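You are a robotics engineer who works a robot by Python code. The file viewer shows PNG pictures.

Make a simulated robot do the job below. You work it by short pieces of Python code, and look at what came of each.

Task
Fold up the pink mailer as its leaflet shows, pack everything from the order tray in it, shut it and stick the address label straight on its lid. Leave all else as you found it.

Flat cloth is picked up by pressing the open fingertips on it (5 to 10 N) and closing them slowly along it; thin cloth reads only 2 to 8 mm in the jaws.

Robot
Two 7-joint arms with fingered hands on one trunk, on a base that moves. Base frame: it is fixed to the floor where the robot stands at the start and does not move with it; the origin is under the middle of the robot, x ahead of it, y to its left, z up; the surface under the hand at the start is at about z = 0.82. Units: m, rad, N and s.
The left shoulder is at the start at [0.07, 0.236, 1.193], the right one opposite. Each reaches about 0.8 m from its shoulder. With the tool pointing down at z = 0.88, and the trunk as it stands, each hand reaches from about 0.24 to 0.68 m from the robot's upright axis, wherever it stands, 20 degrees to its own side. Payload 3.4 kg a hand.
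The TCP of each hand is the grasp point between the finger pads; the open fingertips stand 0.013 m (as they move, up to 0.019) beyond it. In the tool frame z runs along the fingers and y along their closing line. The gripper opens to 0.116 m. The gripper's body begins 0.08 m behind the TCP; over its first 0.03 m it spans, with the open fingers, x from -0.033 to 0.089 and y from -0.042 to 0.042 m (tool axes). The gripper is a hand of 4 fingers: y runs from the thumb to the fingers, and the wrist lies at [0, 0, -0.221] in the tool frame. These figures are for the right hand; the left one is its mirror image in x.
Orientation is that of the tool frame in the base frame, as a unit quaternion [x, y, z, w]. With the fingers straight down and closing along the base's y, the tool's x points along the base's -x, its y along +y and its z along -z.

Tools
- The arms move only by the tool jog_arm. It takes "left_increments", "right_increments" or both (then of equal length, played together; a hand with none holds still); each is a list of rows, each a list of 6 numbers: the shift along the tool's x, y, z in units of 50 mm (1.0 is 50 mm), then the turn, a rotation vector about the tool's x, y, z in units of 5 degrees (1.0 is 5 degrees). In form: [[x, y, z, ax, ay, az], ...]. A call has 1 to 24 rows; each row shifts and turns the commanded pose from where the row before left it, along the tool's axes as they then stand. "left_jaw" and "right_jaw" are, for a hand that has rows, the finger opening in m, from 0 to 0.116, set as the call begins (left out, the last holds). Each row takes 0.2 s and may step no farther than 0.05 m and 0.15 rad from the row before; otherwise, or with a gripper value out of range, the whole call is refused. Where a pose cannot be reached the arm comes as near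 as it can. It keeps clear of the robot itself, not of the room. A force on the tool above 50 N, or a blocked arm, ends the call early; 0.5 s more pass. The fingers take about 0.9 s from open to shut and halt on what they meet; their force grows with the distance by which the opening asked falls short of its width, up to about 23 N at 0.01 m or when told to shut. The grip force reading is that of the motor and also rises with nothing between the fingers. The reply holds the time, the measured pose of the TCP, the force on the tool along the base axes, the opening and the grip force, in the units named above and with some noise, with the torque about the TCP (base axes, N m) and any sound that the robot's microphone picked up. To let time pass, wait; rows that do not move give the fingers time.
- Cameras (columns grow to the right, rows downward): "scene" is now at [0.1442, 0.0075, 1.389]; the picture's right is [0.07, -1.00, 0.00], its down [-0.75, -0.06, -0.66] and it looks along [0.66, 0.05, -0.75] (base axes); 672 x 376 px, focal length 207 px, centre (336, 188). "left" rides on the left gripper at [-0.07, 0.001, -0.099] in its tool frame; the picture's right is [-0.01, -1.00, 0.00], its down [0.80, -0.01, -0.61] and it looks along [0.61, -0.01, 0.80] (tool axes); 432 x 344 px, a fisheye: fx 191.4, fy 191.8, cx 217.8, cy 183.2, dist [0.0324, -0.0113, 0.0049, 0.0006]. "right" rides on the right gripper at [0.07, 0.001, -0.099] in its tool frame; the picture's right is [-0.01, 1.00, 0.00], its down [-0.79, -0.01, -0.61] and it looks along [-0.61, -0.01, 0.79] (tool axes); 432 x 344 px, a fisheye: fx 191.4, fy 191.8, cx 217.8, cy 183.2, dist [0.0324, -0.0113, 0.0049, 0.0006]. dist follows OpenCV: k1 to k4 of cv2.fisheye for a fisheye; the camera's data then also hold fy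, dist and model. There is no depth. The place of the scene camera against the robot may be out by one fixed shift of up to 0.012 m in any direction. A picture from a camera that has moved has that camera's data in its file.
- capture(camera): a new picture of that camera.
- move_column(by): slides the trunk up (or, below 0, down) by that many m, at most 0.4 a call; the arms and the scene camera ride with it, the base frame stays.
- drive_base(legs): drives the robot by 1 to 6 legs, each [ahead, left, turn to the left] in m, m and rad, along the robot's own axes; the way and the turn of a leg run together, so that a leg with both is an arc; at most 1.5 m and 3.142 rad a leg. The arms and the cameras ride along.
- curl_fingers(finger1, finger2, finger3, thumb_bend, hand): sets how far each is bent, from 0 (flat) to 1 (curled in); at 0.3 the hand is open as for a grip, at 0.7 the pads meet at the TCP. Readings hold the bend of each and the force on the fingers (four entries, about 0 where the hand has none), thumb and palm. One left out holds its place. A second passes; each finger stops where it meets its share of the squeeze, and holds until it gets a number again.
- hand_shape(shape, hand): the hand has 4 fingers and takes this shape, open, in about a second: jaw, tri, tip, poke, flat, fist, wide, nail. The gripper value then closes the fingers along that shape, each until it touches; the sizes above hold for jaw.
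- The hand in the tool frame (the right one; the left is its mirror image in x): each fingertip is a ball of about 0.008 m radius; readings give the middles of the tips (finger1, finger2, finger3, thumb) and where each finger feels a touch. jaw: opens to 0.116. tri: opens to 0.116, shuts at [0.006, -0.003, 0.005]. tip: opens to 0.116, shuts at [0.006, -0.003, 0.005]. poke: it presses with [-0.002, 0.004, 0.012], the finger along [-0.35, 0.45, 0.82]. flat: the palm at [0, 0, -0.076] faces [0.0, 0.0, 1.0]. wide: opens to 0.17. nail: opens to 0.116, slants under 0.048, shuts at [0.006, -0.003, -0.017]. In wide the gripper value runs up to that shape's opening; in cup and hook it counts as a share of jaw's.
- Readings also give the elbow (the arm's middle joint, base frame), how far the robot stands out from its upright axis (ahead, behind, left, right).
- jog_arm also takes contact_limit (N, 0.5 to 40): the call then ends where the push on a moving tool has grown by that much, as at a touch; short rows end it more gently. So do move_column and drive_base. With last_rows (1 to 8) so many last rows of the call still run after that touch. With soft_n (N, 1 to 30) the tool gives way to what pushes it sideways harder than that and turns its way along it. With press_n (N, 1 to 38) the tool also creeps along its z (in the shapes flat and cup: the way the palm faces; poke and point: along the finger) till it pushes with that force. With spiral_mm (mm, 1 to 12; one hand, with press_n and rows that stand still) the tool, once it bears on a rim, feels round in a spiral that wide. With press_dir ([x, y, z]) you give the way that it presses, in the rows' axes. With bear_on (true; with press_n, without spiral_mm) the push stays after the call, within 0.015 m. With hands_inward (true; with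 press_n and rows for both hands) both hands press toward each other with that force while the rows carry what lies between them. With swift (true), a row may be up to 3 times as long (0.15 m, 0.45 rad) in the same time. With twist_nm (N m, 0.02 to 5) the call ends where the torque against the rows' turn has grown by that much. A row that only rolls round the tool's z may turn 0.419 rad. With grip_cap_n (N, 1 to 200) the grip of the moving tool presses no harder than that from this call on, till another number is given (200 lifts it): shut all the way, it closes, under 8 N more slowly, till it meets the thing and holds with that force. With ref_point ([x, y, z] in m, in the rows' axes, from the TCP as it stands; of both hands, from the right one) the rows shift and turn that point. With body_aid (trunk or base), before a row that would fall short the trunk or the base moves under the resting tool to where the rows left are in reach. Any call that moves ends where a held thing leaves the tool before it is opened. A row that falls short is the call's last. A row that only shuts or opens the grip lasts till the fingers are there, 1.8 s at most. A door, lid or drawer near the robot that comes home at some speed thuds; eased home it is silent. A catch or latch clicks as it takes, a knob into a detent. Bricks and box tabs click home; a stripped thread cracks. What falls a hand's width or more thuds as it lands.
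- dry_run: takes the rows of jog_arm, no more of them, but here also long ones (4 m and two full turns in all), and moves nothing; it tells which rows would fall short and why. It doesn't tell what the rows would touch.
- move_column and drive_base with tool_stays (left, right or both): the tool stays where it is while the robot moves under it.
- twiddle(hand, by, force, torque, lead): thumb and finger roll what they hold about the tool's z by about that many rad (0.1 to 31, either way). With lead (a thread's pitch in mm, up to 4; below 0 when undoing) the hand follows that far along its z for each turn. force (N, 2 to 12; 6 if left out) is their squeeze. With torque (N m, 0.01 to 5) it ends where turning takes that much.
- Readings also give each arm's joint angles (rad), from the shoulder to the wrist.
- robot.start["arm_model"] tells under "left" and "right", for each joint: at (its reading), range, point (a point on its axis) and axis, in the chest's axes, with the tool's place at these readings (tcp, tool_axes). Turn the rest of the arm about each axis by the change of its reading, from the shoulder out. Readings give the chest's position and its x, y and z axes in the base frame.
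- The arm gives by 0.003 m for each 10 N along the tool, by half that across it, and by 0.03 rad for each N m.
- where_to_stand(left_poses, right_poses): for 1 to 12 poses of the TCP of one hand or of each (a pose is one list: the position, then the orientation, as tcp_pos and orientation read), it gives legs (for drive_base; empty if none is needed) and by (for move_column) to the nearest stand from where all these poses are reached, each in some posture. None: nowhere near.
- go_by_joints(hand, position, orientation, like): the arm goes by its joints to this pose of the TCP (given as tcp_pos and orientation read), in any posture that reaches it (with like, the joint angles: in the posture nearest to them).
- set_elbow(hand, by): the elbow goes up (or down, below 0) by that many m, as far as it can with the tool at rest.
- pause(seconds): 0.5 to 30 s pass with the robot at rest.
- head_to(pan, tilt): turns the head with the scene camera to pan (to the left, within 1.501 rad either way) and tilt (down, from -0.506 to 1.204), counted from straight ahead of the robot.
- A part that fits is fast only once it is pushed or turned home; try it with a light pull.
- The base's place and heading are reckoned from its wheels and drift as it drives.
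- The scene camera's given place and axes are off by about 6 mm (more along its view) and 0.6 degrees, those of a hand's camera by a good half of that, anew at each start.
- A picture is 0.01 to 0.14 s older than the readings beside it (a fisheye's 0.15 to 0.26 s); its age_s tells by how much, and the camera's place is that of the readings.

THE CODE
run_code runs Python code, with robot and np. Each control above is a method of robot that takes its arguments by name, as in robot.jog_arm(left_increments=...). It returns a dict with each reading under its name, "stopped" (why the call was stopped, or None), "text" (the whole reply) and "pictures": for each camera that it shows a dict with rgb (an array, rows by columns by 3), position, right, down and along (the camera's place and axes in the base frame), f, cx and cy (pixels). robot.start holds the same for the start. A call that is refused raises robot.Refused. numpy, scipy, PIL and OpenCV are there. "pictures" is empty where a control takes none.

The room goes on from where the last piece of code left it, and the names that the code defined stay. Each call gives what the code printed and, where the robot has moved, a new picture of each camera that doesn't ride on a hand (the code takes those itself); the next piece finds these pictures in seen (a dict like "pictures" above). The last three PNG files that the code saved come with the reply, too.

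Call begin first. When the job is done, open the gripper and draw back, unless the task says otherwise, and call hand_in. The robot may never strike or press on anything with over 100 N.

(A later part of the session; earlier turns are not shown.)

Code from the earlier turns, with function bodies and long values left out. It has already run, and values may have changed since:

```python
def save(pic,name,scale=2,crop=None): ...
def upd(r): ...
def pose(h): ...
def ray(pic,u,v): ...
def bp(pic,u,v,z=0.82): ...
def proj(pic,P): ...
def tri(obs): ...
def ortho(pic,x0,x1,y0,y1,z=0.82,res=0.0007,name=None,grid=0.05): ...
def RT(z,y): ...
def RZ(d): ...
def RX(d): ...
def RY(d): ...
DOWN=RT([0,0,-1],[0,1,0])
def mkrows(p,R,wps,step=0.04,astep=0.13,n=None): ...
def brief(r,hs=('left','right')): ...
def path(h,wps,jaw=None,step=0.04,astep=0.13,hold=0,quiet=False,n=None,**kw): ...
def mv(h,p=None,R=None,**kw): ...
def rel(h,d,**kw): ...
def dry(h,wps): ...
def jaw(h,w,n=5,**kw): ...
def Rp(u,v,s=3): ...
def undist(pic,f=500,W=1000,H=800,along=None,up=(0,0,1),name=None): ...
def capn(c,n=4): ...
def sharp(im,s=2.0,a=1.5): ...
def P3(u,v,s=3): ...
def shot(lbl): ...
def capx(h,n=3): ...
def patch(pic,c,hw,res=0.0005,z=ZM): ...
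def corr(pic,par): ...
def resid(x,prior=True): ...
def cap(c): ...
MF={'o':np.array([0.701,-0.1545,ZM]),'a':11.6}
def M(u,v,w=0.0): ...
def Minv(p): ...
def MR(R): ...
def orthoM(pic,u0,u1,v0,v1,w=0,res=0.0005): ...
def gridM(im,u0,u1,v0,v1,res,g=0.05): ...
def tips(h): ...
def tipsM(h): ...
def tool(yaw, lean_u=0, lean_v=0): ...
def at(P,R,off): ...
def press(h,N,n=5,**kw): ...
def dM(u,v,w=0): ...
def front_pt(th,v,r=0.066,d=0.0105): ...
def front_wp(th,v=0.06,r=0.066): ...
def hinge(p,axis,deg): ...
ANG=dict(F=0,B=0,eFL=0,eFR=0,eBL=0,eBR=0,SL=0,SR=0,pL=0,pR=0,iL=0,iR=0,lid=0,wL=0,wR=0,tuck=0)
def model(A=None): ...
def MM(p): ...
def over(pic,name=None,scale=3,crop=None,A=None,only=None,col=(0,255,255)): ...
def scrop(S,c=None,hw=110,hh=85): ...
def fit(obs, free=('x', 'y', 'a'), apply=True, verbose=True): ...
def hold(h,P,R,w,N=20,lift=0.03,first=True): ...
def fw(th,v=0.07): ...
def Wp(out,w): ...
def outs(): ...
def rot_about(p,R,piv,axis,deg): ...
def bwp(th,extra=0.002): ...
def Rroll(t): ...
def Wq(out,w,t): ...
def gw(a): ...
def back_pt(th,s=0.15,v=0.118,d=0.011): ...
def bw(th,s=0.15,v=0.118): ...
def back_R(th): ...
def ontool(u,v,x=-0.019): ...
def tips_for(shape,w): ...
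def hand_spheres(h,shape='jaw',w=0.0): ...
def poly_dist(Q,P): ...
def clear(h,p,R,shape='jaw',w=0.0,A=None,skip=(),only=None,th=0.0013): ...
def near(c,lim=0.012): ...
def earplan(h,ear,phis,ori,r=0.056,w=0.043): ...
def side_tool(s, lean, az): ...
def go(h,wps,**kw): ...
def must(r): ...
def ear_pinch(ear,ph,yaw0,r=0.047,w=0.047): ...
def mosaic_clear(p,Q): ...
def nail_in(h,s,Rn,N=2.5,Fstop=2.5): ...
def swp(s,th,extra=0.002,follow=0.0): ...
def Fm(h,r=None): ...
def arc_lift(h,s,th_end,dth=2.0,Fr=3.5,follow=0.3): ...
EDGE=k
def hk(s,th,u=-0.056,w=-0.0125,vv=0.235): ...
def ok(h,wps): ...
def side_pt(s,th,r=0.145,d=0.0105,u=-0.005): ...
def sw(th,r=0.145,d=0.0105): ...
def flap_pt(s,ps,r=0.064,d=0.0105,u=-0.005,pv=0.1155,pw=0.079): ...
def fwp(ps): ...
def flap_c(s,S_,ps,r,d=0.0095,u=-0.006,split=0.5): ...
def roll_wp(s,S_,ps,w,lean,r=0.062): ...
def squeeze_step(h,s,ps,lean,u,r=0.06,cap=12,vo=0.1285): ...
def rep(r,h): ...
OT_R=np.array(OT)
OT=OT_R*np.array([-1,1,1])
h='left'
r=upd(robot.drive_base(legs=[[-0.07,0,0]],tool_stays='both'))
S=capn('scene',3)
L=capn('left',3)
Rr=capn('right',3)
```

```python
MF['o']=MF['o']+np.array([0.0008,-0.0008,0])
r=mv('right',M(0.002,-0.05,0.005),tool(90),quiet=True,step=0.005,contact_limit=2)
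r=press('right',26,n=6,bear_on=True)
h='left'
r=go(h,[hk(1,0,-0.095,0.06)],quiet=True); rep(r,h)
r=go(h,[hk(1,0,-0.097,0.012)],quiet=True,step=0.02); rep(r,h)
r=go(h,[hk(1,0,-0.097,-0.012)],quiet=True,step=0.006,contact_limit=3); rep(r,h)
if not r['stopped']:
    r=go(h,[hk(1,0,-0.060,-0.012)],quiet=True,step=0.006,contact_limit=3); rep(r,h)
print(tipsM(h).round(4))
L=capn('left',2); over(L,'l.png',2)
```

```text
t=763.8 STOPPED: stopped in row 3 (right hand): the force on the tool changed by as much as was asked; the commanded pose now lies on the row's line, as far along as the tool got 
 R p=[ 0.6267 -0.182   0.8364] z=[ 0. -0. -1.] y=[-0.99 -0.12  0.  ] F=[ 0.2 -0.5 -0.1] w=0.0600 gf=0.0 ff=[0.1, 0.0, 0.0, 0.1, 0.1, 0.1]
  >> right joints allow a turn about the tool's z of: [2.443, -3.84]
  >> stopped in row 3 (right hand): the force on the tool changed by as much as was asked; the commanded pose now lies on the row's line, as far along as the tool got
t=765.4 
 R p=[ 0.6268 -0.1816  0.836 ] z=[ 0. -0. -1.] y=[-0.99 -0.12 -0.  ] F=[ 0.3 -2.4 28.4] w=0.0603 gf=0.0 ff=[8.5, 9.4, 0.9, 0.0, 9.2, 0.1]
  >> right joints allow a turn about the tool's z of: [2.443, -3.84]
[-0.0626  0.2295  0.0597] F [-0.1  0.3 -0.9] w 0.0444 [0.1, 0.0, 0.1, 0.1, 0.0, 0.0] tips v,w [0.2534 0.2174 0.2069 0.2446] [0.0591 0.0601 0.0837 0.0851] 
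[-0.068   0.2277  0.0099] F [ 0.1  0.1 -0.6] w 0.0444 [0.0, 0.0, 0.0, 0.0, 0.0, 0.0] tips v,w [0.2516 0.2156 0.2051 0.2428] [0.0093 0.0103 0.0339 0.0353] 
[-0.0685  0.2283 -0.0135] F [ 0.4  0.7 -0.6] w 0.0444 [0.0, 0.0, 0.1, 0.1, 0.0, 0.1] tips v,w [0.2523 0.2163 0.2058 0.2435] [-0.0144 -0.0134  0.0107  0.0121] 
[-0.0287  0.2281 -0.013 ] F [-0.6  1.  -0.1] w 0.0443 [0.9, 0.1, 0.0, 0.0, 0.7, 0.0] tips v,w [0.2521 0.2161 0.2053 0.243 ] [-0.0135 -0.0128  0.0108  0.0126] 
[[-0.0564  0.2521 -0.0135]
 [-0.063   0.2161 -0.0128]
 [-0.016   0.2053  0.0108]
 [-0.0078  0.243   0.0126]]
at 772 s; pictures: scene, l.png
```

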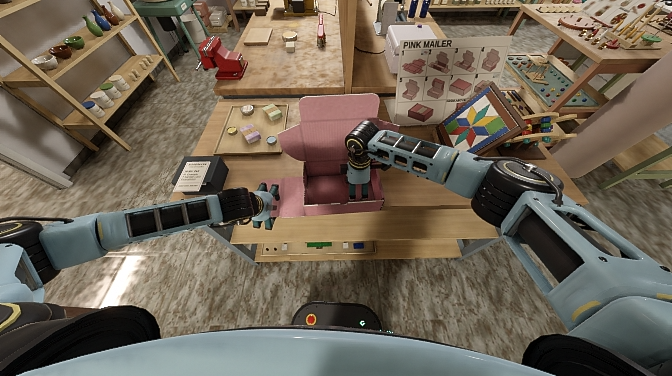

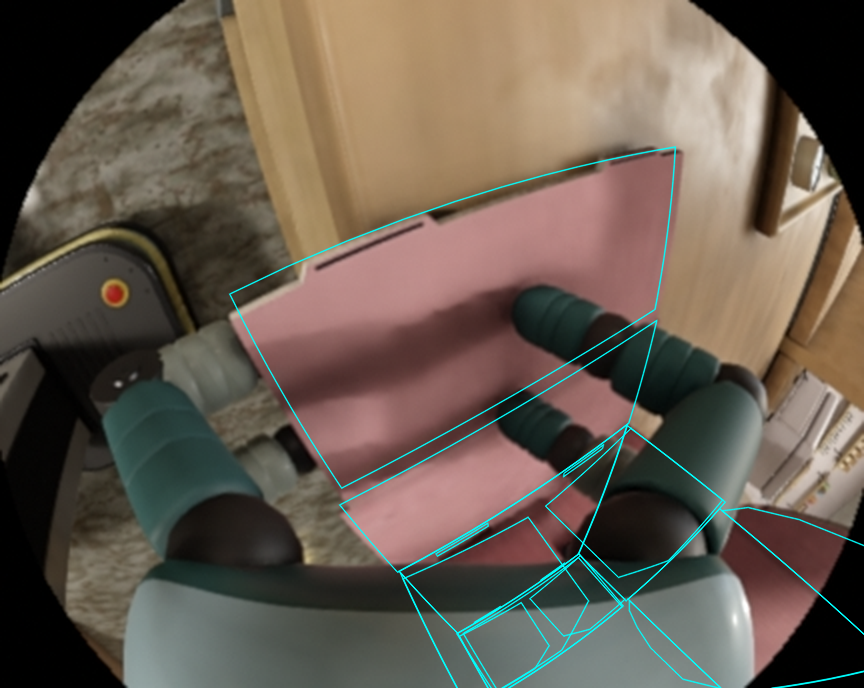

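```python
h='left'
r=go(h,[hk(1,th,-0.060,-0.012) for th in (5,10,15,20)],n=2,quiet=True,hold=1); rep(r,h)
r=go(h,[hk(1,th,-0.060,-0.012) for th in (25,30,35,42)],n=2,quiet=True,hold=2); rep(r,h)
S=capn('scene',2); ANG['SL']=42; over(S,'s.png',4,(220,70,440,240))
r=go(h,[hk(1,th,-0.060,-0.012) for th in (36,30,24)],n=2,quiet=True,hold=2); rep(r,h)
ANG['SL']=22; L=capn('left',2); over(L,'l.png',2)
print(tipsM(h).round(4)); brief(r)
```

```text
[-0.0292  0.2264  0.0262] F [0.6 0.5 0.5] w 0.0439 [0.4, 0.7, 0.0, 0.0, 0.0, 0.0] tips v,w [0.2497 0.2159 0.1969 0.232 ] [0.0342 0.0218 0.0413 0.0554] 
[-0.0277  0.2094  0.0644] F [-1.9  1.1 -0.4] w 0.0437 [0.3, 1.2, 0.0, 0.0, 0.0, 0.1] tips v,w [0.2277 0.2006 0.1765 0.2035] [0.0809 0.0565 0.0671 0.0934] 
[-0.0319  0.224   0.0341] F [-0.3 -0.3 -1. ] w 0.0434 [0.2, 0.0, 0.1, 0.0, 0.0, 0.0] tips v,w [0.2465 0.2124 0.1934 0.2272] [0.0441 0.0293 0.0468 0.0636] 
[[-0.0581  0.2465  0.0441]
 [-0.0663  0.2124  0.0293]
 [-0.0194  0.1934  0.0468]
 [-0.0112  0.2272  0.0636]]
t=778.8 
 L p=[0.5589 0.0849 0.8556] z=[ 0.43  0.33 -0.84] y=[-0.9   0.26 -0.36] F=[-0.3 -0.3 -1. ] w=0.0434 gf=0.0 ff=[0.2, 0.0, 0.1, 0.0, 0.0, 0.0]
 R p=[ 0.6272 -0.1815  0.836 ] z=[-0.  0. -1.] y=[-0.99 -0.12 -0.  ] F=[-0.2 -1.9 25.5] w=0.0599 gf=0.0 ff=[10.0, 6.5, 1.9, 0.0, 6.6, 0.0]
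  >> left joints allow a turn about the tool's z of: [4.712, -2.094]
at 779 s; pictures: scene, s.png, l.png
```

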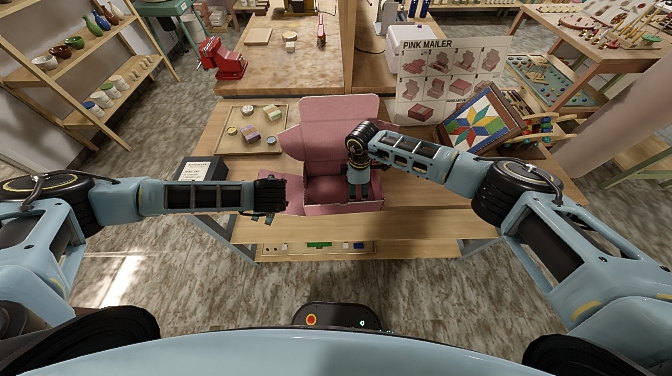

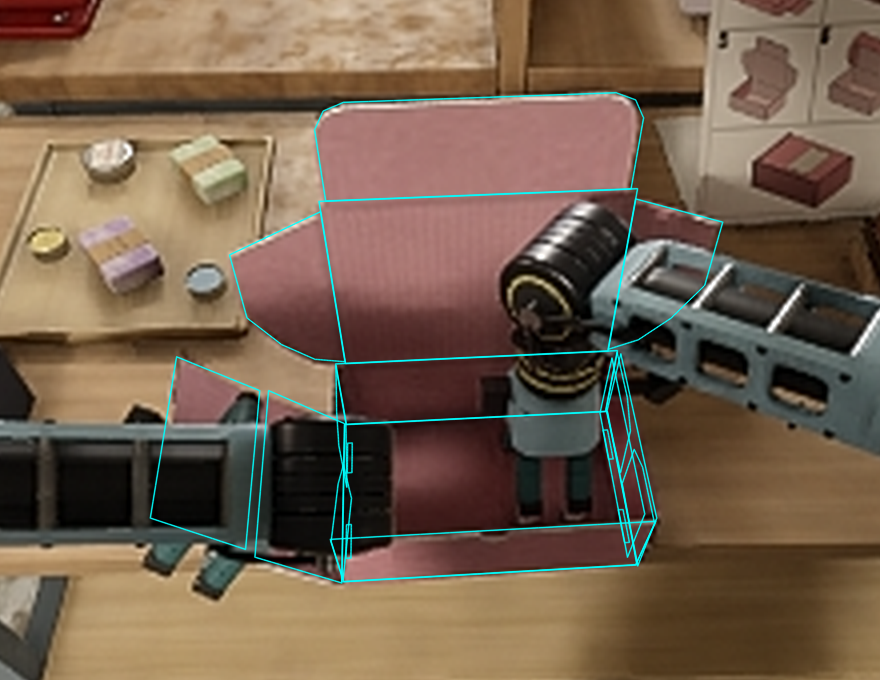

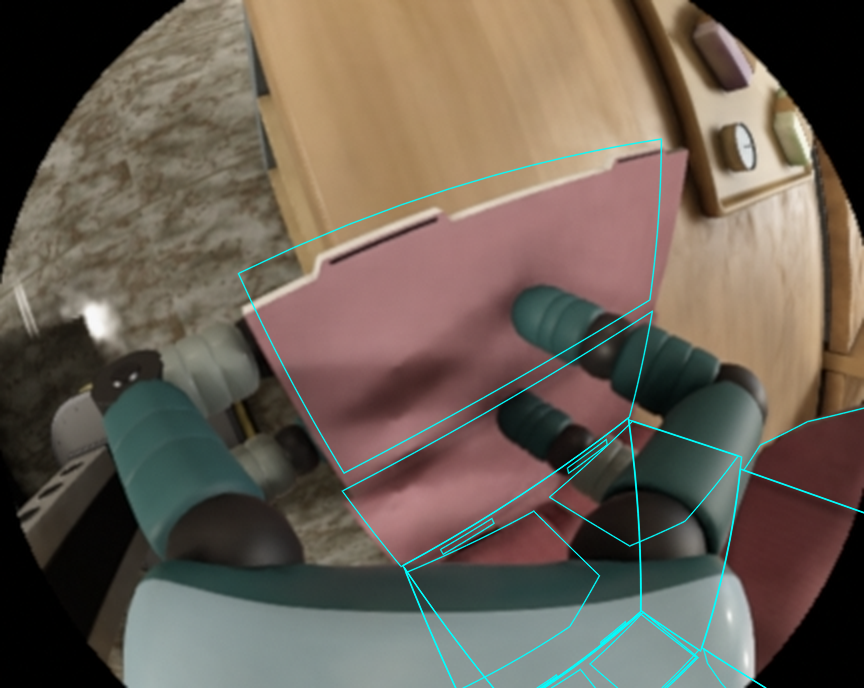

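```python
h='left'
r=go(h,[hk(1,23,-0.075,-0.012),hk(1,22,-0.105,-0.012)],step=0.01,quiet=True,contact_limit=4); rep(r,h)
p,R=pose(h)
r=go(h,[(M(-0.075,0.24,0.10),RZ(MF['a'])*RZ(-12)*RY(-10)*RZ(90)*DOWN),(M(-0.04,0.25,0.15),tool(80))],quiet=True,hold=2); rep(r,h)
ANG['SL']=20; L=capn('left',2); over(L,'l.png',2); S=capn('scene',2); over(S,'s.png',4,(220,70,440,240))
```

```text
[-0.0739  0.2266  0.0287] F [ 0.5 -0.7  0.6] w 0.0434 [0.0, 0.0, 0.1, 0.0, 0.0, 0.0] tips v,w [0.2493 0.2145 0.1968 0.2314] [0.0378 0.0247 0.0427 0.0579] 
[-0.0391  0.249   0.1503] F [-0.3  0.3 -0.2] w 0.0434 [0.1, 0.0, 0.0, 0.0, 0.0, 0.0] tips v,w [0.2721 0.2346 0.2252 0.2631] [0.1648 0.1654 0.1634 0.1646] 
at 783 s; pictures: scene, l.png, s.png
```

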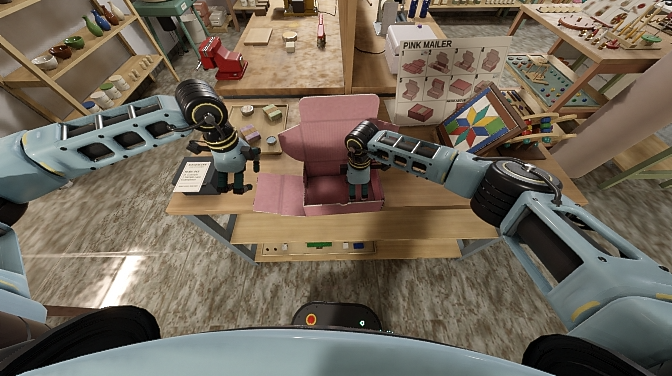

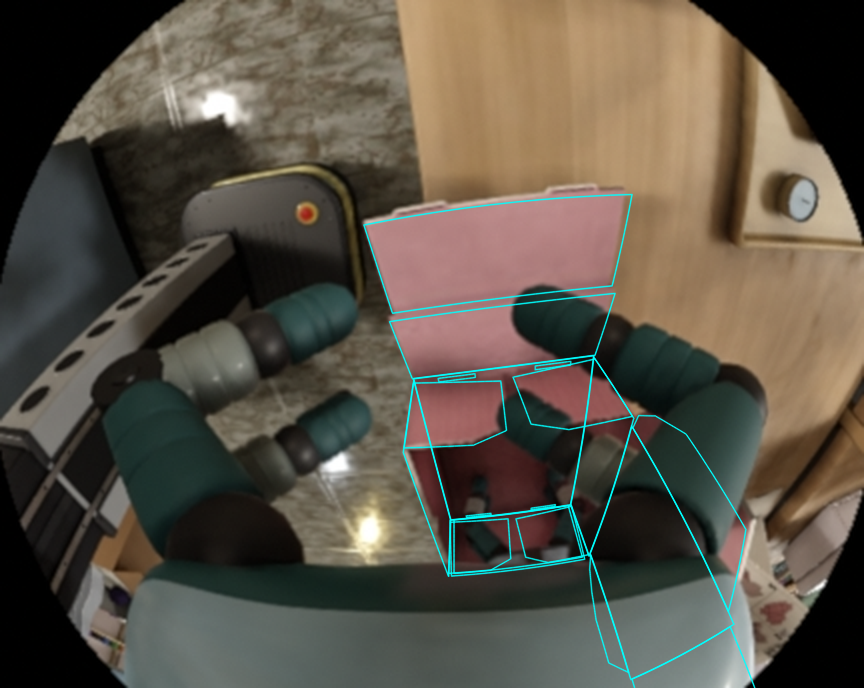

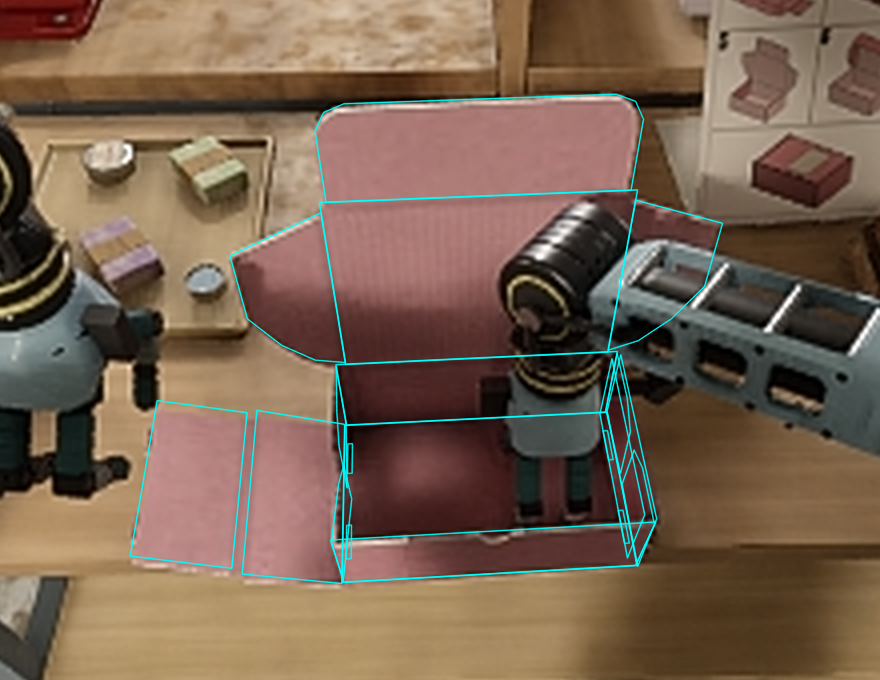

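```python
Rv=tool(0,0,-12)
def swl(th,r=0.145,d=0.0105,u=-0.012): return (at(side_pt(1,th,r,d,u),Rv,OT),Rv)
for th in (19,30,45,60,75,90):
    p,Q=swl(th); c=clear('left',p,Q,'nail',0.044,A={'SL':th}); print(th,Minv(p).round(3),list(c.items())[:4])
seq=[(56,4,.07,28,.066),(70,4,.07,26,.066),(82,6,.07,24,.065),(90,12,.07,22,.064),(90,30,.07,20,.063),(90,50,.07,16,.062),(90,70,.07,13,.062),(90,90,.07,10,.062),(90,105,.07,7,.061)]
for q in seq:
    p,Q=roll_wp(1,*q); c=clear('left',p,Q,'jaw',q[2],A={'SL':q[0],'pL':q[1]/2,'iL':q[1]/2}); print(q,Minv(p).round(3),list(c.items())[:4])
for ps,lean,u in ((115,5,-.007),(125,3,-.009),(135,1,-.011),(145,0,-.012),(160,0,-.012),(180,0,-.012)):
    c=flap_c(1,90,ps,0.06,u=u); w=max(0.0,(0.1285-c[1])/np.cos(np.radians(lean))-0.016)
    Q=tool(0,0,-lean); p=at(MM(c),Q,[0,-(w/2+0.008),0.005])
    print(ps,round(w,3),Minv(p).round(3),list(clear('left',p,Q,'jaw',w,A={'SL':90,'pL':ps/2,'iL':ps/2}).items())[:5])
```

```text
19 [-0.012  0.229  0.028] [('iL', (-0.0012, 'dist')), ('SL', (0.0172, 'tip')), ('eFL', (0.0548, 'dist')), ('eBL', (0.0553, 'dist'))]
30 [-0.012  0.219  0.054] [('iL', (0.0015, 'dist')), ('SL', (0.0274, 'tip')), ('wL', (0.0478, 'cam')), ('eFL', (0.0543, 'dist'))]
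45 [-0.012  0.198  0.086] [('iL', (0.0022, 'tip')), ('wL', (0.0288, 'cam')), ('SL', (0.0417, 'tip')), ('eFL', (0.0581, 'dist'))]
60 [-0.012  0.17   0.111] [('iL', (0.002, 'tip')), ('wL', (0.0094, 'cam')), ('SL', (0.0555, 'tip')), ('eFL', (0.0562, 'tip'))]
75 [-0.012  0.136  0.128] [('iL', (0.0017, 'tip')), ('wL', (0.0144, 'cam')), ('lid', (0.0401, 'cam')), ('tuck', (0.0437, 'cam'))]
90 [-0.012  0.099  0.136] [('iL', (0.0014, 'tip')), ('wL', (0.0187, 'cam')), ('lid', (0.0188, 'cam')), ('tuck', (0.0198, 'cam'))]
(56, 4, 0.07, 28, 0.066) [-0.006  0.247  0.107] [('iL', (-0.0023, 'dist')), ('wL', (0.0622, 'dist')), ('SL', (0.0648, 'tip')), ('eFL', (0.0966, 'tip'))]
(70, 4, 0.07, 26, 0.066) [-0.006  0.215  0.126] [('iL', (-0.0008, 'dist')), ('wL', (0.0531, 'dist')), ('SL', (0.0648, 'tip')), ('eFL', (0.0813, 'tip'))]
(82, 6, 0.07, 24, 0.065) [-0.006  0.182  0.135] [('iL', (0.0002, 'tip')), ('wL', (0.0405, 'cam')), ('SL', (0.0639, 'tip')), ('eFL', (0.0704, 'tip'))]
(90, 12, 0.07, 22, 0.064) [-0.006  0.155  0.138] [('iL', (0.0001, 'tip')), ('wL', (0.0221, 'cam')), ('SL', (0.0629, 'tip')), ('eFL', (0.0657, 'tip'))]
(90, 30, 0.07, 20, 0.063) [-0.006  0.135  0.134] [('iL', (0.0001, 'tip')), ('wL', (0.0135, 'cam')), ('lid', (0.0478, 'cam')), ('tuck', (0.0518, 'cam'))]
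(90, 50, 0.07, 16, 0.062) [-0.006  0.116  0.124] [('iL', (-0.0, 'tip')), ('wL', (0.0057, 'cam')), ('lid', (0.026, 'cam')), ('tuck', (0.0298, 'cam'))]
(90, 70, 0.07, 13, 0.062) [-0.006  0.102  0.108] [('iL', (-0.0001, 'tip')), ('wL', (0.004, 'cam')), ('lid', (0.0123, 'cam')), ('tuck', (0.0199, 'cam'))]
(90, 90, 0.07, 10, 0.062) [-0.006  0.094  0.089] [('iL', (-0.0002, 'tip')), ('wL', (0.0051, 'cam')), ('lid', (0.0066, 'cam')), ('SL', (0.0081, 'tip'))]
(90, 105, 0.07, 7, 0.061) [-0.006  0.094  0.075] [('iL', (-0.0002, 'tip')), ('wL', (0.0051, 'cam')), ('lid', (0.0052, 'cam')), ('SL', (0.0087, 'tip'))]
115 0.06 [-0.007  0.091  0.066] [('iL', (-0.0002, 'tip')), ('SL', (0.0012, 'tip')), ('eBL', (0.0051, 'tip')), ('lid', (0.0055, 'cam')), ('wL', (0.0067, 'cam'))]
125 0.056 [-0.009  0.093  0.057] [('iL', (-0.0002, 'tip')), ('SL', (0.0012, 'tip')), ('eBL', (0.0052, 'tip')), ('lid', (0.0067, 'cam')), ('eFL', (0.0071, 'tip'))]
135 0.051 [-0.011  0.095  0.049] [('iL', (-0.0003, 'tip')), ('SL', (0.0012, 'tip')), ('eBL', (0.0052, 'tip')), ('eFL', (0.0069, 'tip')), ('lid', (0.008, 'cam'))]
145 0.044 [-0.012  0.099  0.041] [('iL', (-0.0003, 'tip')), ('SL', (0.0012, 'tip')), ('eBL', (0.0052, 'tip')), ('eFL', (0.0068, 'tip')), ('lid', (0.0083, 'cam'))]
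160 0.031 [-0.012  0.105  0.03 ] [('iL', (-0.0003, 'tip')), ('SL', (0.0012, 'tip')), ('eBL', (0.0052, 'tip')), ('eFL', (0.0068, 'tip')), ('lid', (0.0073, 'cam'))]
180 0.012 [-0.012  0.115  0.022] [('iL', (-0.0003, 'tip')), ('SL', (0.0012, 'tip')), ('eFL', (0.0021, 'tip')), ('eBL', (0.0037, 'tip')), ('wL', (0.0047, 'cam'))]
at 783 s; pictures: none, as the robot has not moved
```

```python
h='left'
p,Q=swl(19,0.180,0.013)
r=go(h,[(p+[0,0,0.07],Q)],quiet=True); rep(r,h)
r=go(h,[(p+[0,0,0.015],Q)],quiet=True,step=0.02)
r=go(h,[(p,Q)],quiet=True,step=0.005,contact_limit=3); rep(r,h)
assert not r['stopped']
r=go(h,[swl(19,0.165,0.014),swl(20,0.147,0.0125)],quiet=True,step=0.006,contact_limit=3); rep(r,h)
L=capn('left',2); over(L,'l.png',2)
assert not r['stopped']
r=go(h,[swl(th) for th in (25,32,40,48)],n=2,quiet=True,hold=1); rep(r,h)
ANG['SL']=48; S=capn('scene',2); over(S,'s.png',4,(220,70,440,240))
```

```text
[-0.0126  0.2621  0.1053] F [ 0.2  0.3 -0.6] w 0.0434 [0.1, 0.0, 0.0, 0.0, 0.1, 0.0] tips v,w [0.2917 0.2918 0.2391 0.2384] [0.1137 0.1145 0.1237 0.1249] 
[-0.0105  0.2631  0.0375] F [ 0.4  0.7 -1. ] w 0.0434 [0.0, 0.1, 0.1, 0.0, 0.0, 0.0] tips v,w [0.2927 0.2927 0.24   0.2395] [0.046  0.0465 0.0558 0.0573] 
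[-0.0141  0.2311  0.0284] F [-0.7  0.2 -0.7] w 0.0434 [0.0, 0.2, 0.0, 0.0, 0.0, 0.0] tips v,w [0.2607 0.2608 0.2081 0.2075] [0.0367 0.0375 0.0469 0.0481] 
[-0.0106  0.1926  0.0905] F [-0.1  0.  -0.3] w 0.0441 [0.7, 0.0, 0.0, 0.0, 0.1, 0.0] tips v,w [0.2236 0.2232 0.1696 0.1691] [0.0991 0.097  0.109  0.1103]
at 793 s; pictures: scene, l.png, s.png
```

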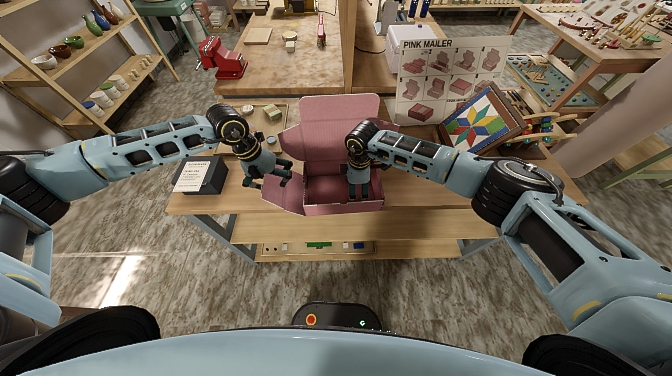

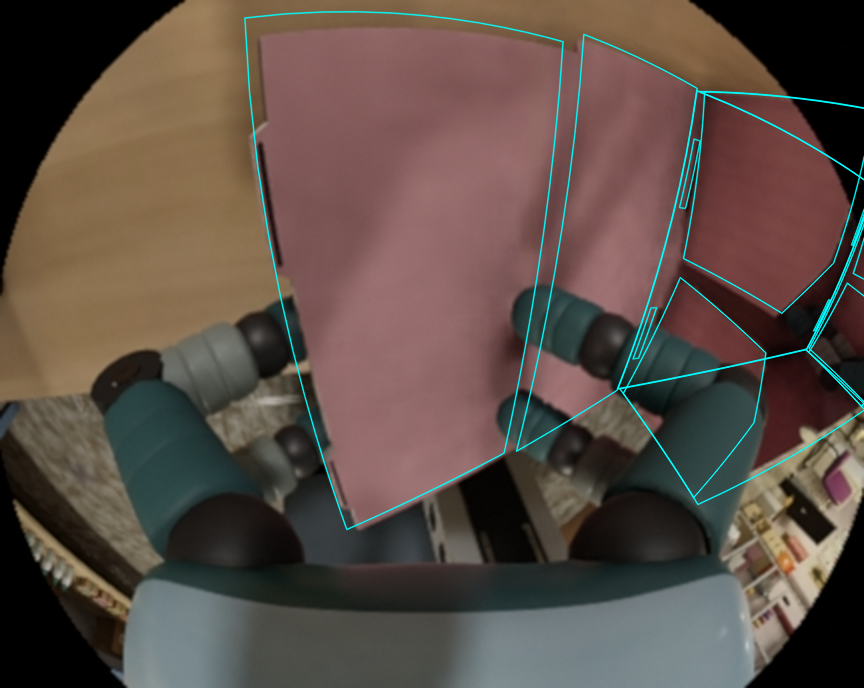

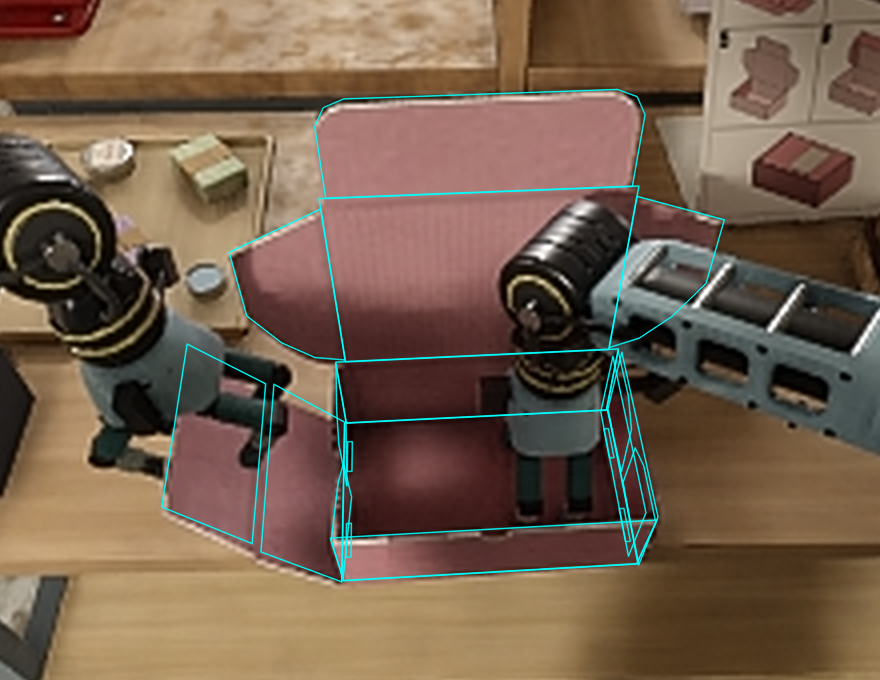

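```python
h='left'
r=go(h,[swl(th) for th in (56,64,72,80,86,91)],n=2,quiet=True,hold=2,contact_limit=8); rep(r,h)
ANG['SL']=90; S=capn('scene',2); over(S,'s.png',4,(220,70,440,240))
r=go(h,[swl(th) for th in (82,74,66,61)],n=2,quiet=True,hold=1); rep(r,h)
r=go(h,[swl(60,0.165,0.014),swl(60,0.20,0.016)],quiet=True,step=0.015,hold=1); rep(r,h)
r=rel(h,[0,0,0.02],quiet=True)
r=upd(robot.hand_shape(shape='jaw',hand='left')); r=jaw('left',0.07,n=4)
ANG['SL']=62; S=capn('scene',2); over(S,'s2.png',4,(220,70,440,240)); L=capn('left',2); over(L,'l.png',2)
```

```text
[-0.013   0.0961  0.1366] F [ 0.2  0.7 -0.4] w 0.0441 [0.6, 0.0, 0.1, 0.0, 0.0, 0.1] tips v,w [0.1271 0.1267 0.0731 0.0725] [0.1454 0.143  0.1549 0.1565] 
[-0.0109  0.1674  0.113 ] F [0.1 0.3 0.3] w 0.0439 [0.1, 0.1, 0.0, 0.1, 0.0, 0.1] tips v,w [0.1963 0.1979 0.1442 0.1437] [0.1215 0.1198 0.1313 0.1326] 
[-0.0137  0.2021  0.1552] F [-0.3 -0.4  0. ] w 0.0438 [0.1, 0.0, 0.1, 0.1, 0.0, 0.0] tips v,w [0.231  0.2326 0.179  0.1785] [0.1635 0.1617 0.1737 0.175 ] 
t=805.8 
 L p=[0.579  0.0654 0.9976] z=[ 0.02 -0.21 -0.98] y=[-0.11  0.97 -0.21] F=[0.1 0.3 0.6] w=0.0702 gf=0.1 ff=[0.0, 0.1, 0.0, 0.0, 0.1, 0.0]
  >> left joints allow a turn about the tool's z of: [2.269, -3.491]
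at 806 s; pictures: scene, s.png, s2.png, l.png
```

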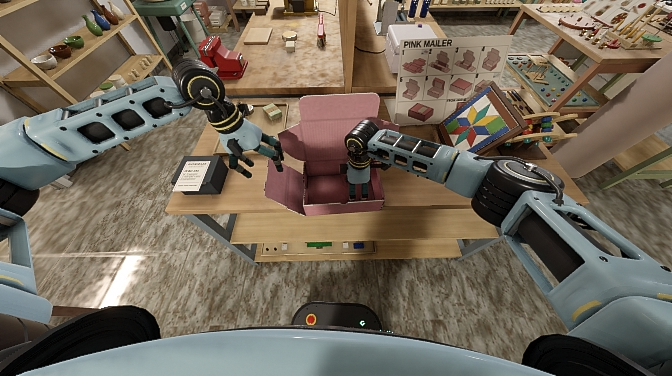

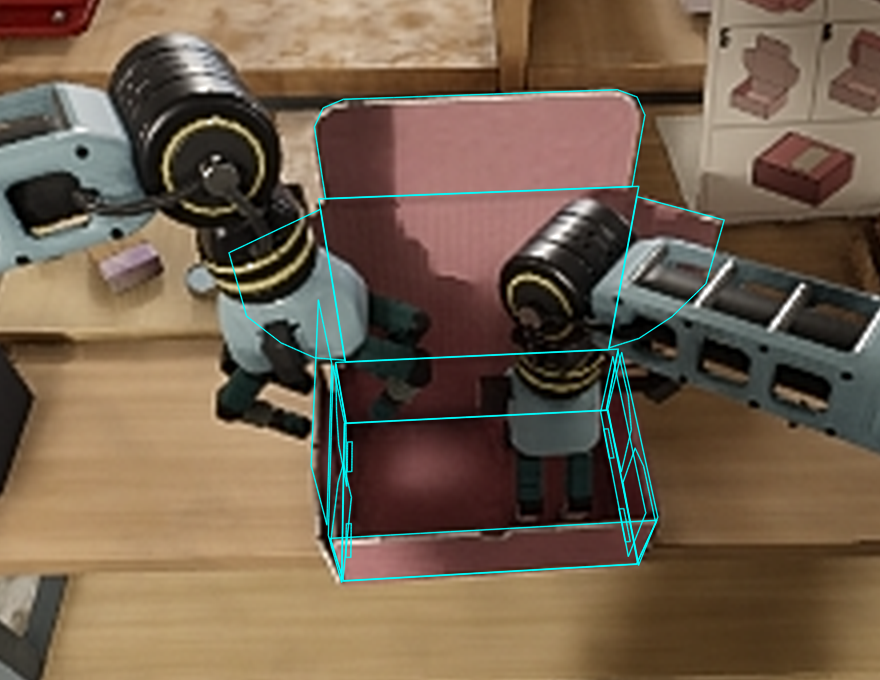

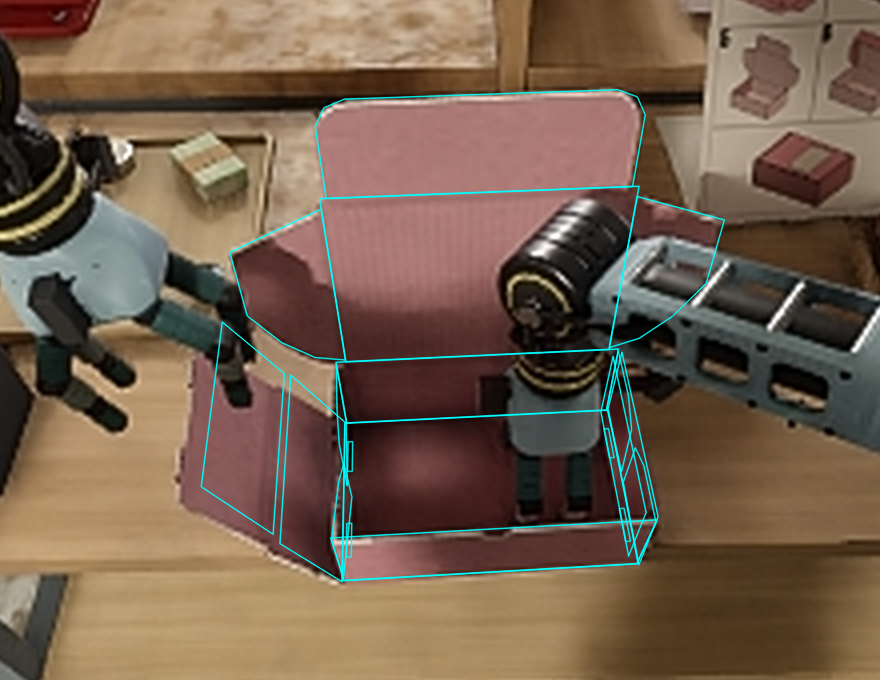

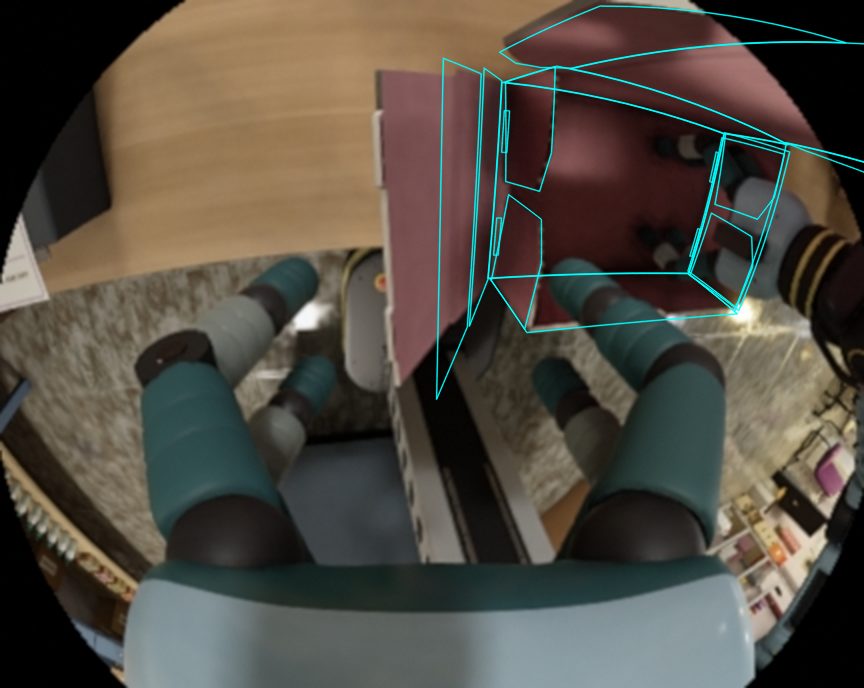

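```python
fit([(L,'iL',2,377,70,2),(L,'iL',1,398,383,2),(S,'iL',1,180,505,4,220,70)],free=('SL',))
s0=ANG['SL']
def roll2(S_,ps,w,lean,r=0.062,u=-0.009):
    Q=tool(0,0,-lean); return (at(MM(flap_c(1,S_,ps,r,u=u)),Q,[0,-(w/2+0.008),0.005]),Q)
st=[(s0-10,0,.07,30,.11),(s0-9,0,.07,30,.067),(s0+2,2,.07,29,.066)]
p0,Q0=roll2(*st[0]); pc,Qc=pose('left')
wps=[(pc+dM(0,0.07,0.0),Q0),(p0+dM(0,0,0.03),Q0),(p0,Q0),roll2(*st[1])]
for (p,Q) in wps: print(Minv(p).round(3),p.round(3),list(clear('left',p,Q,'jaw',0.07).items())[:2])
for t in np.linspace(0,1,6):
    p=wps[0][0]*(1-t)+wps[1][0]*t; print(list(clear('left',p,Q0,'jaw',0.07).items())[:1])
Sph,lab=hand_spheres('left','jaw',0.07)
for (p,Q) in wps:
    W=p+Q.apply(Sph[:,:3]); i=(W[:,1]+Sph[:,3]).argmax(); m=W[:,2]-Sph[:,3]<0.93
    print('max y',(W[i]).round(3),lab[i],' max y below 0.93:',(W[m,1]+Sph[m,3]).max().round(3) if m.any() else None)
```

```text
fit {'SL': -8.2} err mm [3.2, 3.2, 5.5] 
  {'o': array([ 0.6172, -0.1337,  0.8215]), 'a': np.float64(6.819792053333418)} {'SL': 53.8}
[-0.014  0.272  0.176] [0.571 0.135 0.998] [('iL', (0.0603, 'tip')), ('wL', (0.0862, 'tip'))]
[-0.009  0.305  0.141] [0.572 0.168 0.962] [('iL', (0.0527, 'tip')), ('wL', (0.1039, 'tip'))]
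[-0.009  0.305  0.111] [0.572 0.168 0.932] [('iL', (0.0446, 'tip')), ('wL', (0.1039, 'tip'))]
[-0.009  0.272  0.083] [0.576 0.135 0.904] [('iL', (0.0173, 'dist')), ('SL', (0.0692, 'tip'))]
[('iL', (0.0603, 'tip'))]
[('iL', (0.0561, 'tip'))]
[('iL', (0.0531, 'tip'))]
[('iL', (0.0514, 'tip'))]
[('iL', (0.0513, 'tip'))]
[('iL', (0.0527, 'tip'))]
max y [0.558 0.245 1.189] wrist  max y below 0.93: None
max y [0.559 0.278 1.153] wrist  max y below 0.93: 0.213
max y [0.559 0.278 1.123] wrist  max y below 0.93: 0.246
max y [0.563 0.245 1.096] wrist  max y below 0.93: 0.213
at 806 s; pictures: none, as the robot has not moved
```

```python
h='left'
st=[(s0-7,0,.07,29,.105),(s0-7,0,.07,29,.067)]
p0,Q0=roll2(*st[0])
r=go(h,[(pc+dM(0,0.06,0.0),Q0),(p0+dM(0,0,0.02),Q0),(p0,Q0)],quiet=True); rep(r,h)
r=go(h,[roll2(*st[1])],quiet=True,step=0.01,contact_limit=3); rep(r,h)
assert not r['stopped']
r=go(h,[roll2(*q) for q in seq[:4]],n=3,quiet=True,hold=1); rep(r,h)
ANG.update(SL=90,pL=6,iL=6); S=capn('scene',2); over(S,'s.png',4,(220,70,440,240))
r=go(h,[roll2(*q) for q in seq[4:7]],n=3,quiet=True,hold=1); rep(r,h)
ANG.update(SL=90,pL=35,iL=35); S=capn('scene',2); over(S,'s2.png',4,(220,70,440,240)); L=capn('left',2); over(L,'l.png',2)
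```

```text
[-0.0082  0.2963  0.1152] F [-0.  -0.2  0.2] w 0.0702 [0.0, 0.1, 0.1, 0.0, 0.0, 0.0] tips v,w [0.3316 0.3308 0.256  0.2561] [0.0902 0.09   0.1317 0.1311] 
[-0.0095  0.2679  0.0861] F [ 0.2 -0.  -0.1] w 0.0702 [0.1, 0.0, 0.0, 0.0, 0.0, 0.1] tips v,w [0.3033 0.3025 0.2276 0.2277] [0.0611 0.061  0.1025 0.102 ] 
[-0.0072  0.1555  0.1379] F [ 0.2  0.9 -0.3] w 0.0695 [0.0, 0.0, 0.3, 0.0, 0.5, 0.0] tips v,w [0.1935 0.1926 0.114  0.1154] [0.117  0.1169 0.1511 0.1486] 
[-0.0096  0.1016  0.1093] F [0.2 1.8 1.4] w 0.07 [0.0, 0.1, 0.0, 0.0, 1.8, 0.0] tips v,w [0.1422 0.1418 0.0587 0.0573] [0.0948 0.0944 0.1157 0.1154]
at 815 s; pictures: scene, s.png, s2.png, l.png
```

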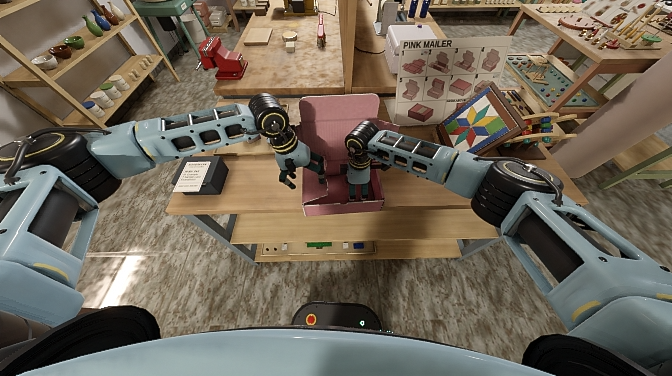

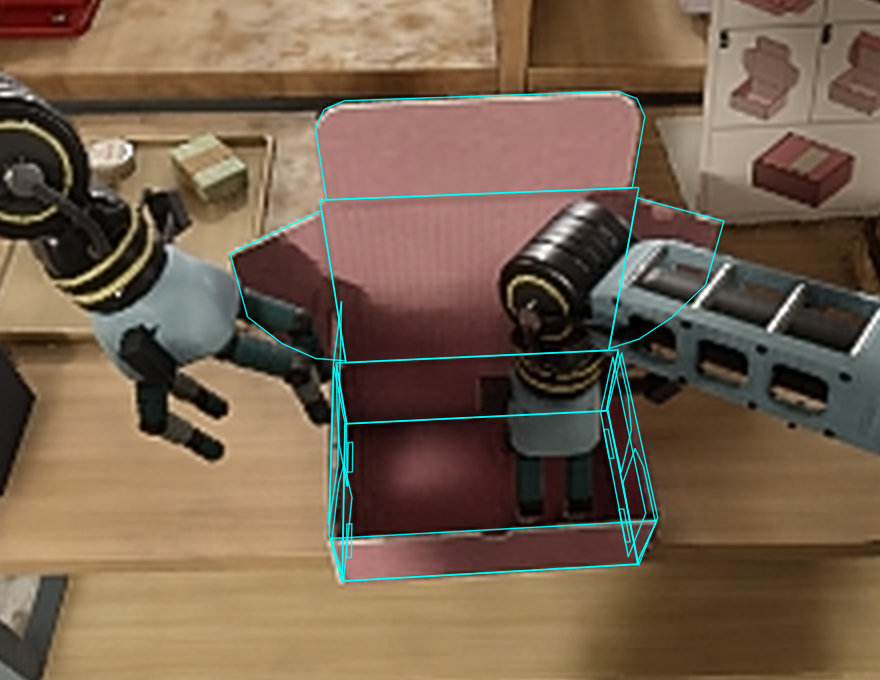

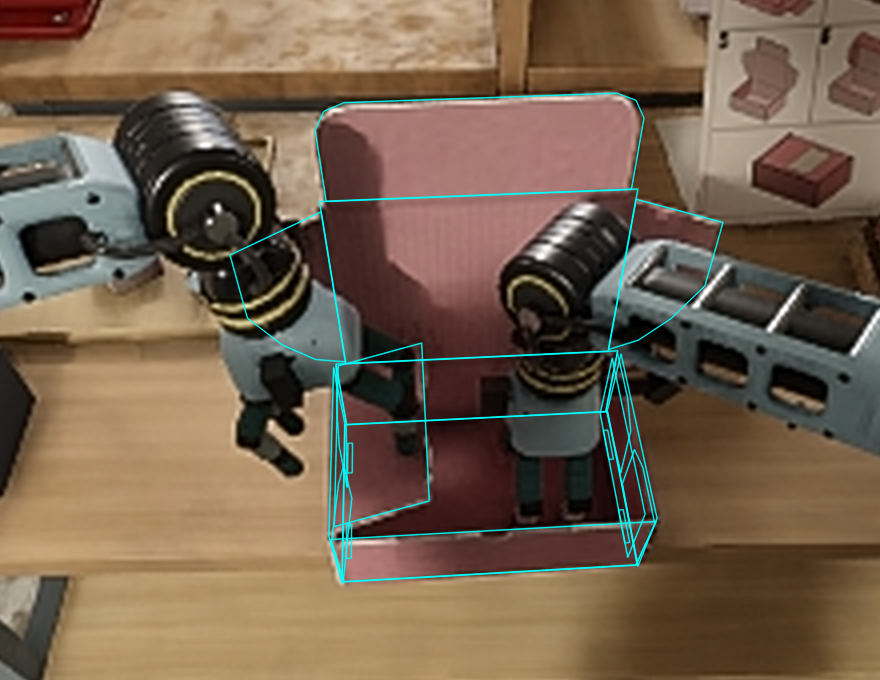

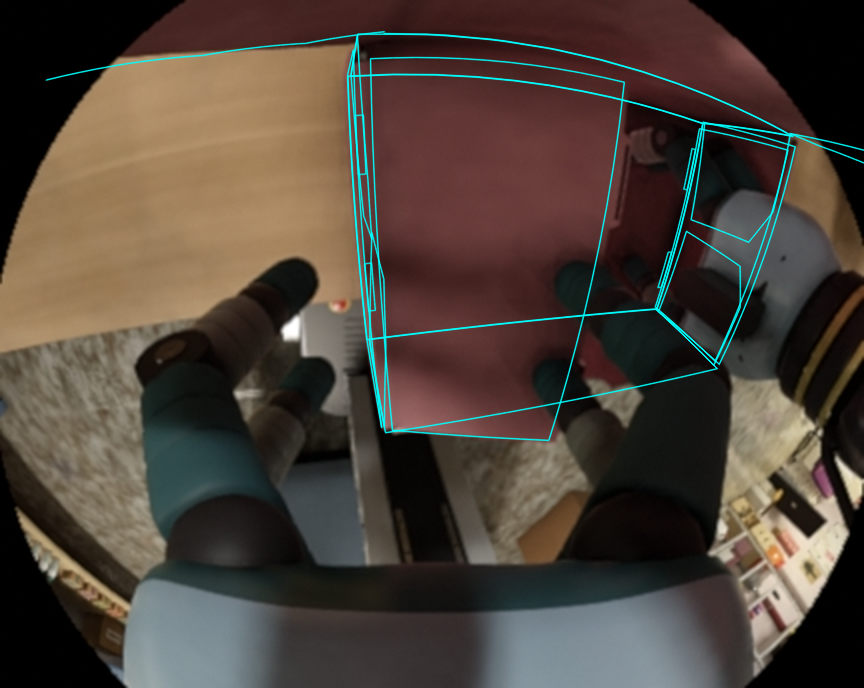

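```python
h='left'
for q in seq[7:]:
    r=go(h,[roll2(*q)],n=4,quiet=True,hold=1); rep(r,h)
    assert np.linalg.norm(Fm(h))<10
for ps,lean,u in ((115,5,-.009),(125,3,-.010),(135,1,-.011),(145,0,-.012),(153,0,-.012)):
    r=squeeze_step(h,1,ps,lean,u,vo=0.130)
    assert np.linalg.norm(Fm(h))<12
ANG.update(SL=90,pL=76,iL=76); L=capn('left',2); over(L,'l.png',2); Rr=capn('right',4)
save(np.clip(Rr['rgb'].astype(float)*2.2,0,255),'r.png',8,(140,245,310,315)); print(tipsM(h).round(4))
```

```text
[-0.009   0.0929  0.0888] F [-0.6  0.1  1.5] w 0.0693 [0.0, 0.1, 0.0, 0.1, 1.6, 0.0] tips v,w [0.1345 0.1337 0.0496 0.0492] [0.0764 0.0763 0.093  0.0905] 
[-0.01    0.0946  0.0748] F [ 0.8 -1.3  1.9] w 0.0727 [0.0, 0.1, 0.6, 0.0, 1.1, 0.1] tips v,w [0.1368 0.1355 0.0518 0.0518] [0.0649 0.0643 0.0746 0.0748] 
115 w 0.061/0.061 [-0.008   0.0914  0.0663] [ 0.3 -0.4  0.3] [0.0, 0.1, 0.7, 0.0, 0.5, 0.0] []
125 w 0.057/0.050 [-0.0102  0.0951  0.0577] [0.8 1.  2.1] [0.7, 0.6, 0.5, 0.1, 0.8, 0.1] []
135 w 0.052/0.052 [-0.0113  0.0951  0.0482] [ 0.9 -1.3  1.3] [0.0, 0.0, 0.7, 0.0, 1.2, 0.1] []
145 w 0.045/0.045 [-0.0122  0.0992  0.0402] [ 0.5 -1.5  1.6] [0.1, 0.1, 1.1, 0.0, 0.5, 0.0] []
153 w 0.039/0.040 [-0.0128  0.1021  0.0338] [ 0.6 -0.1  1.6] [0.1, 0.1, 1.0, 0.0, 0.4, 0.0] []
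[[ 0.0057  0.1282  0.0299]
 [-0.0316  0.1279  0.0297]
 [-0.0322  0.0753  0.0304]
 [ 0.0062  0.0736  0.0294]]
at 827 s; pictures: scene, l.png, r.png
```

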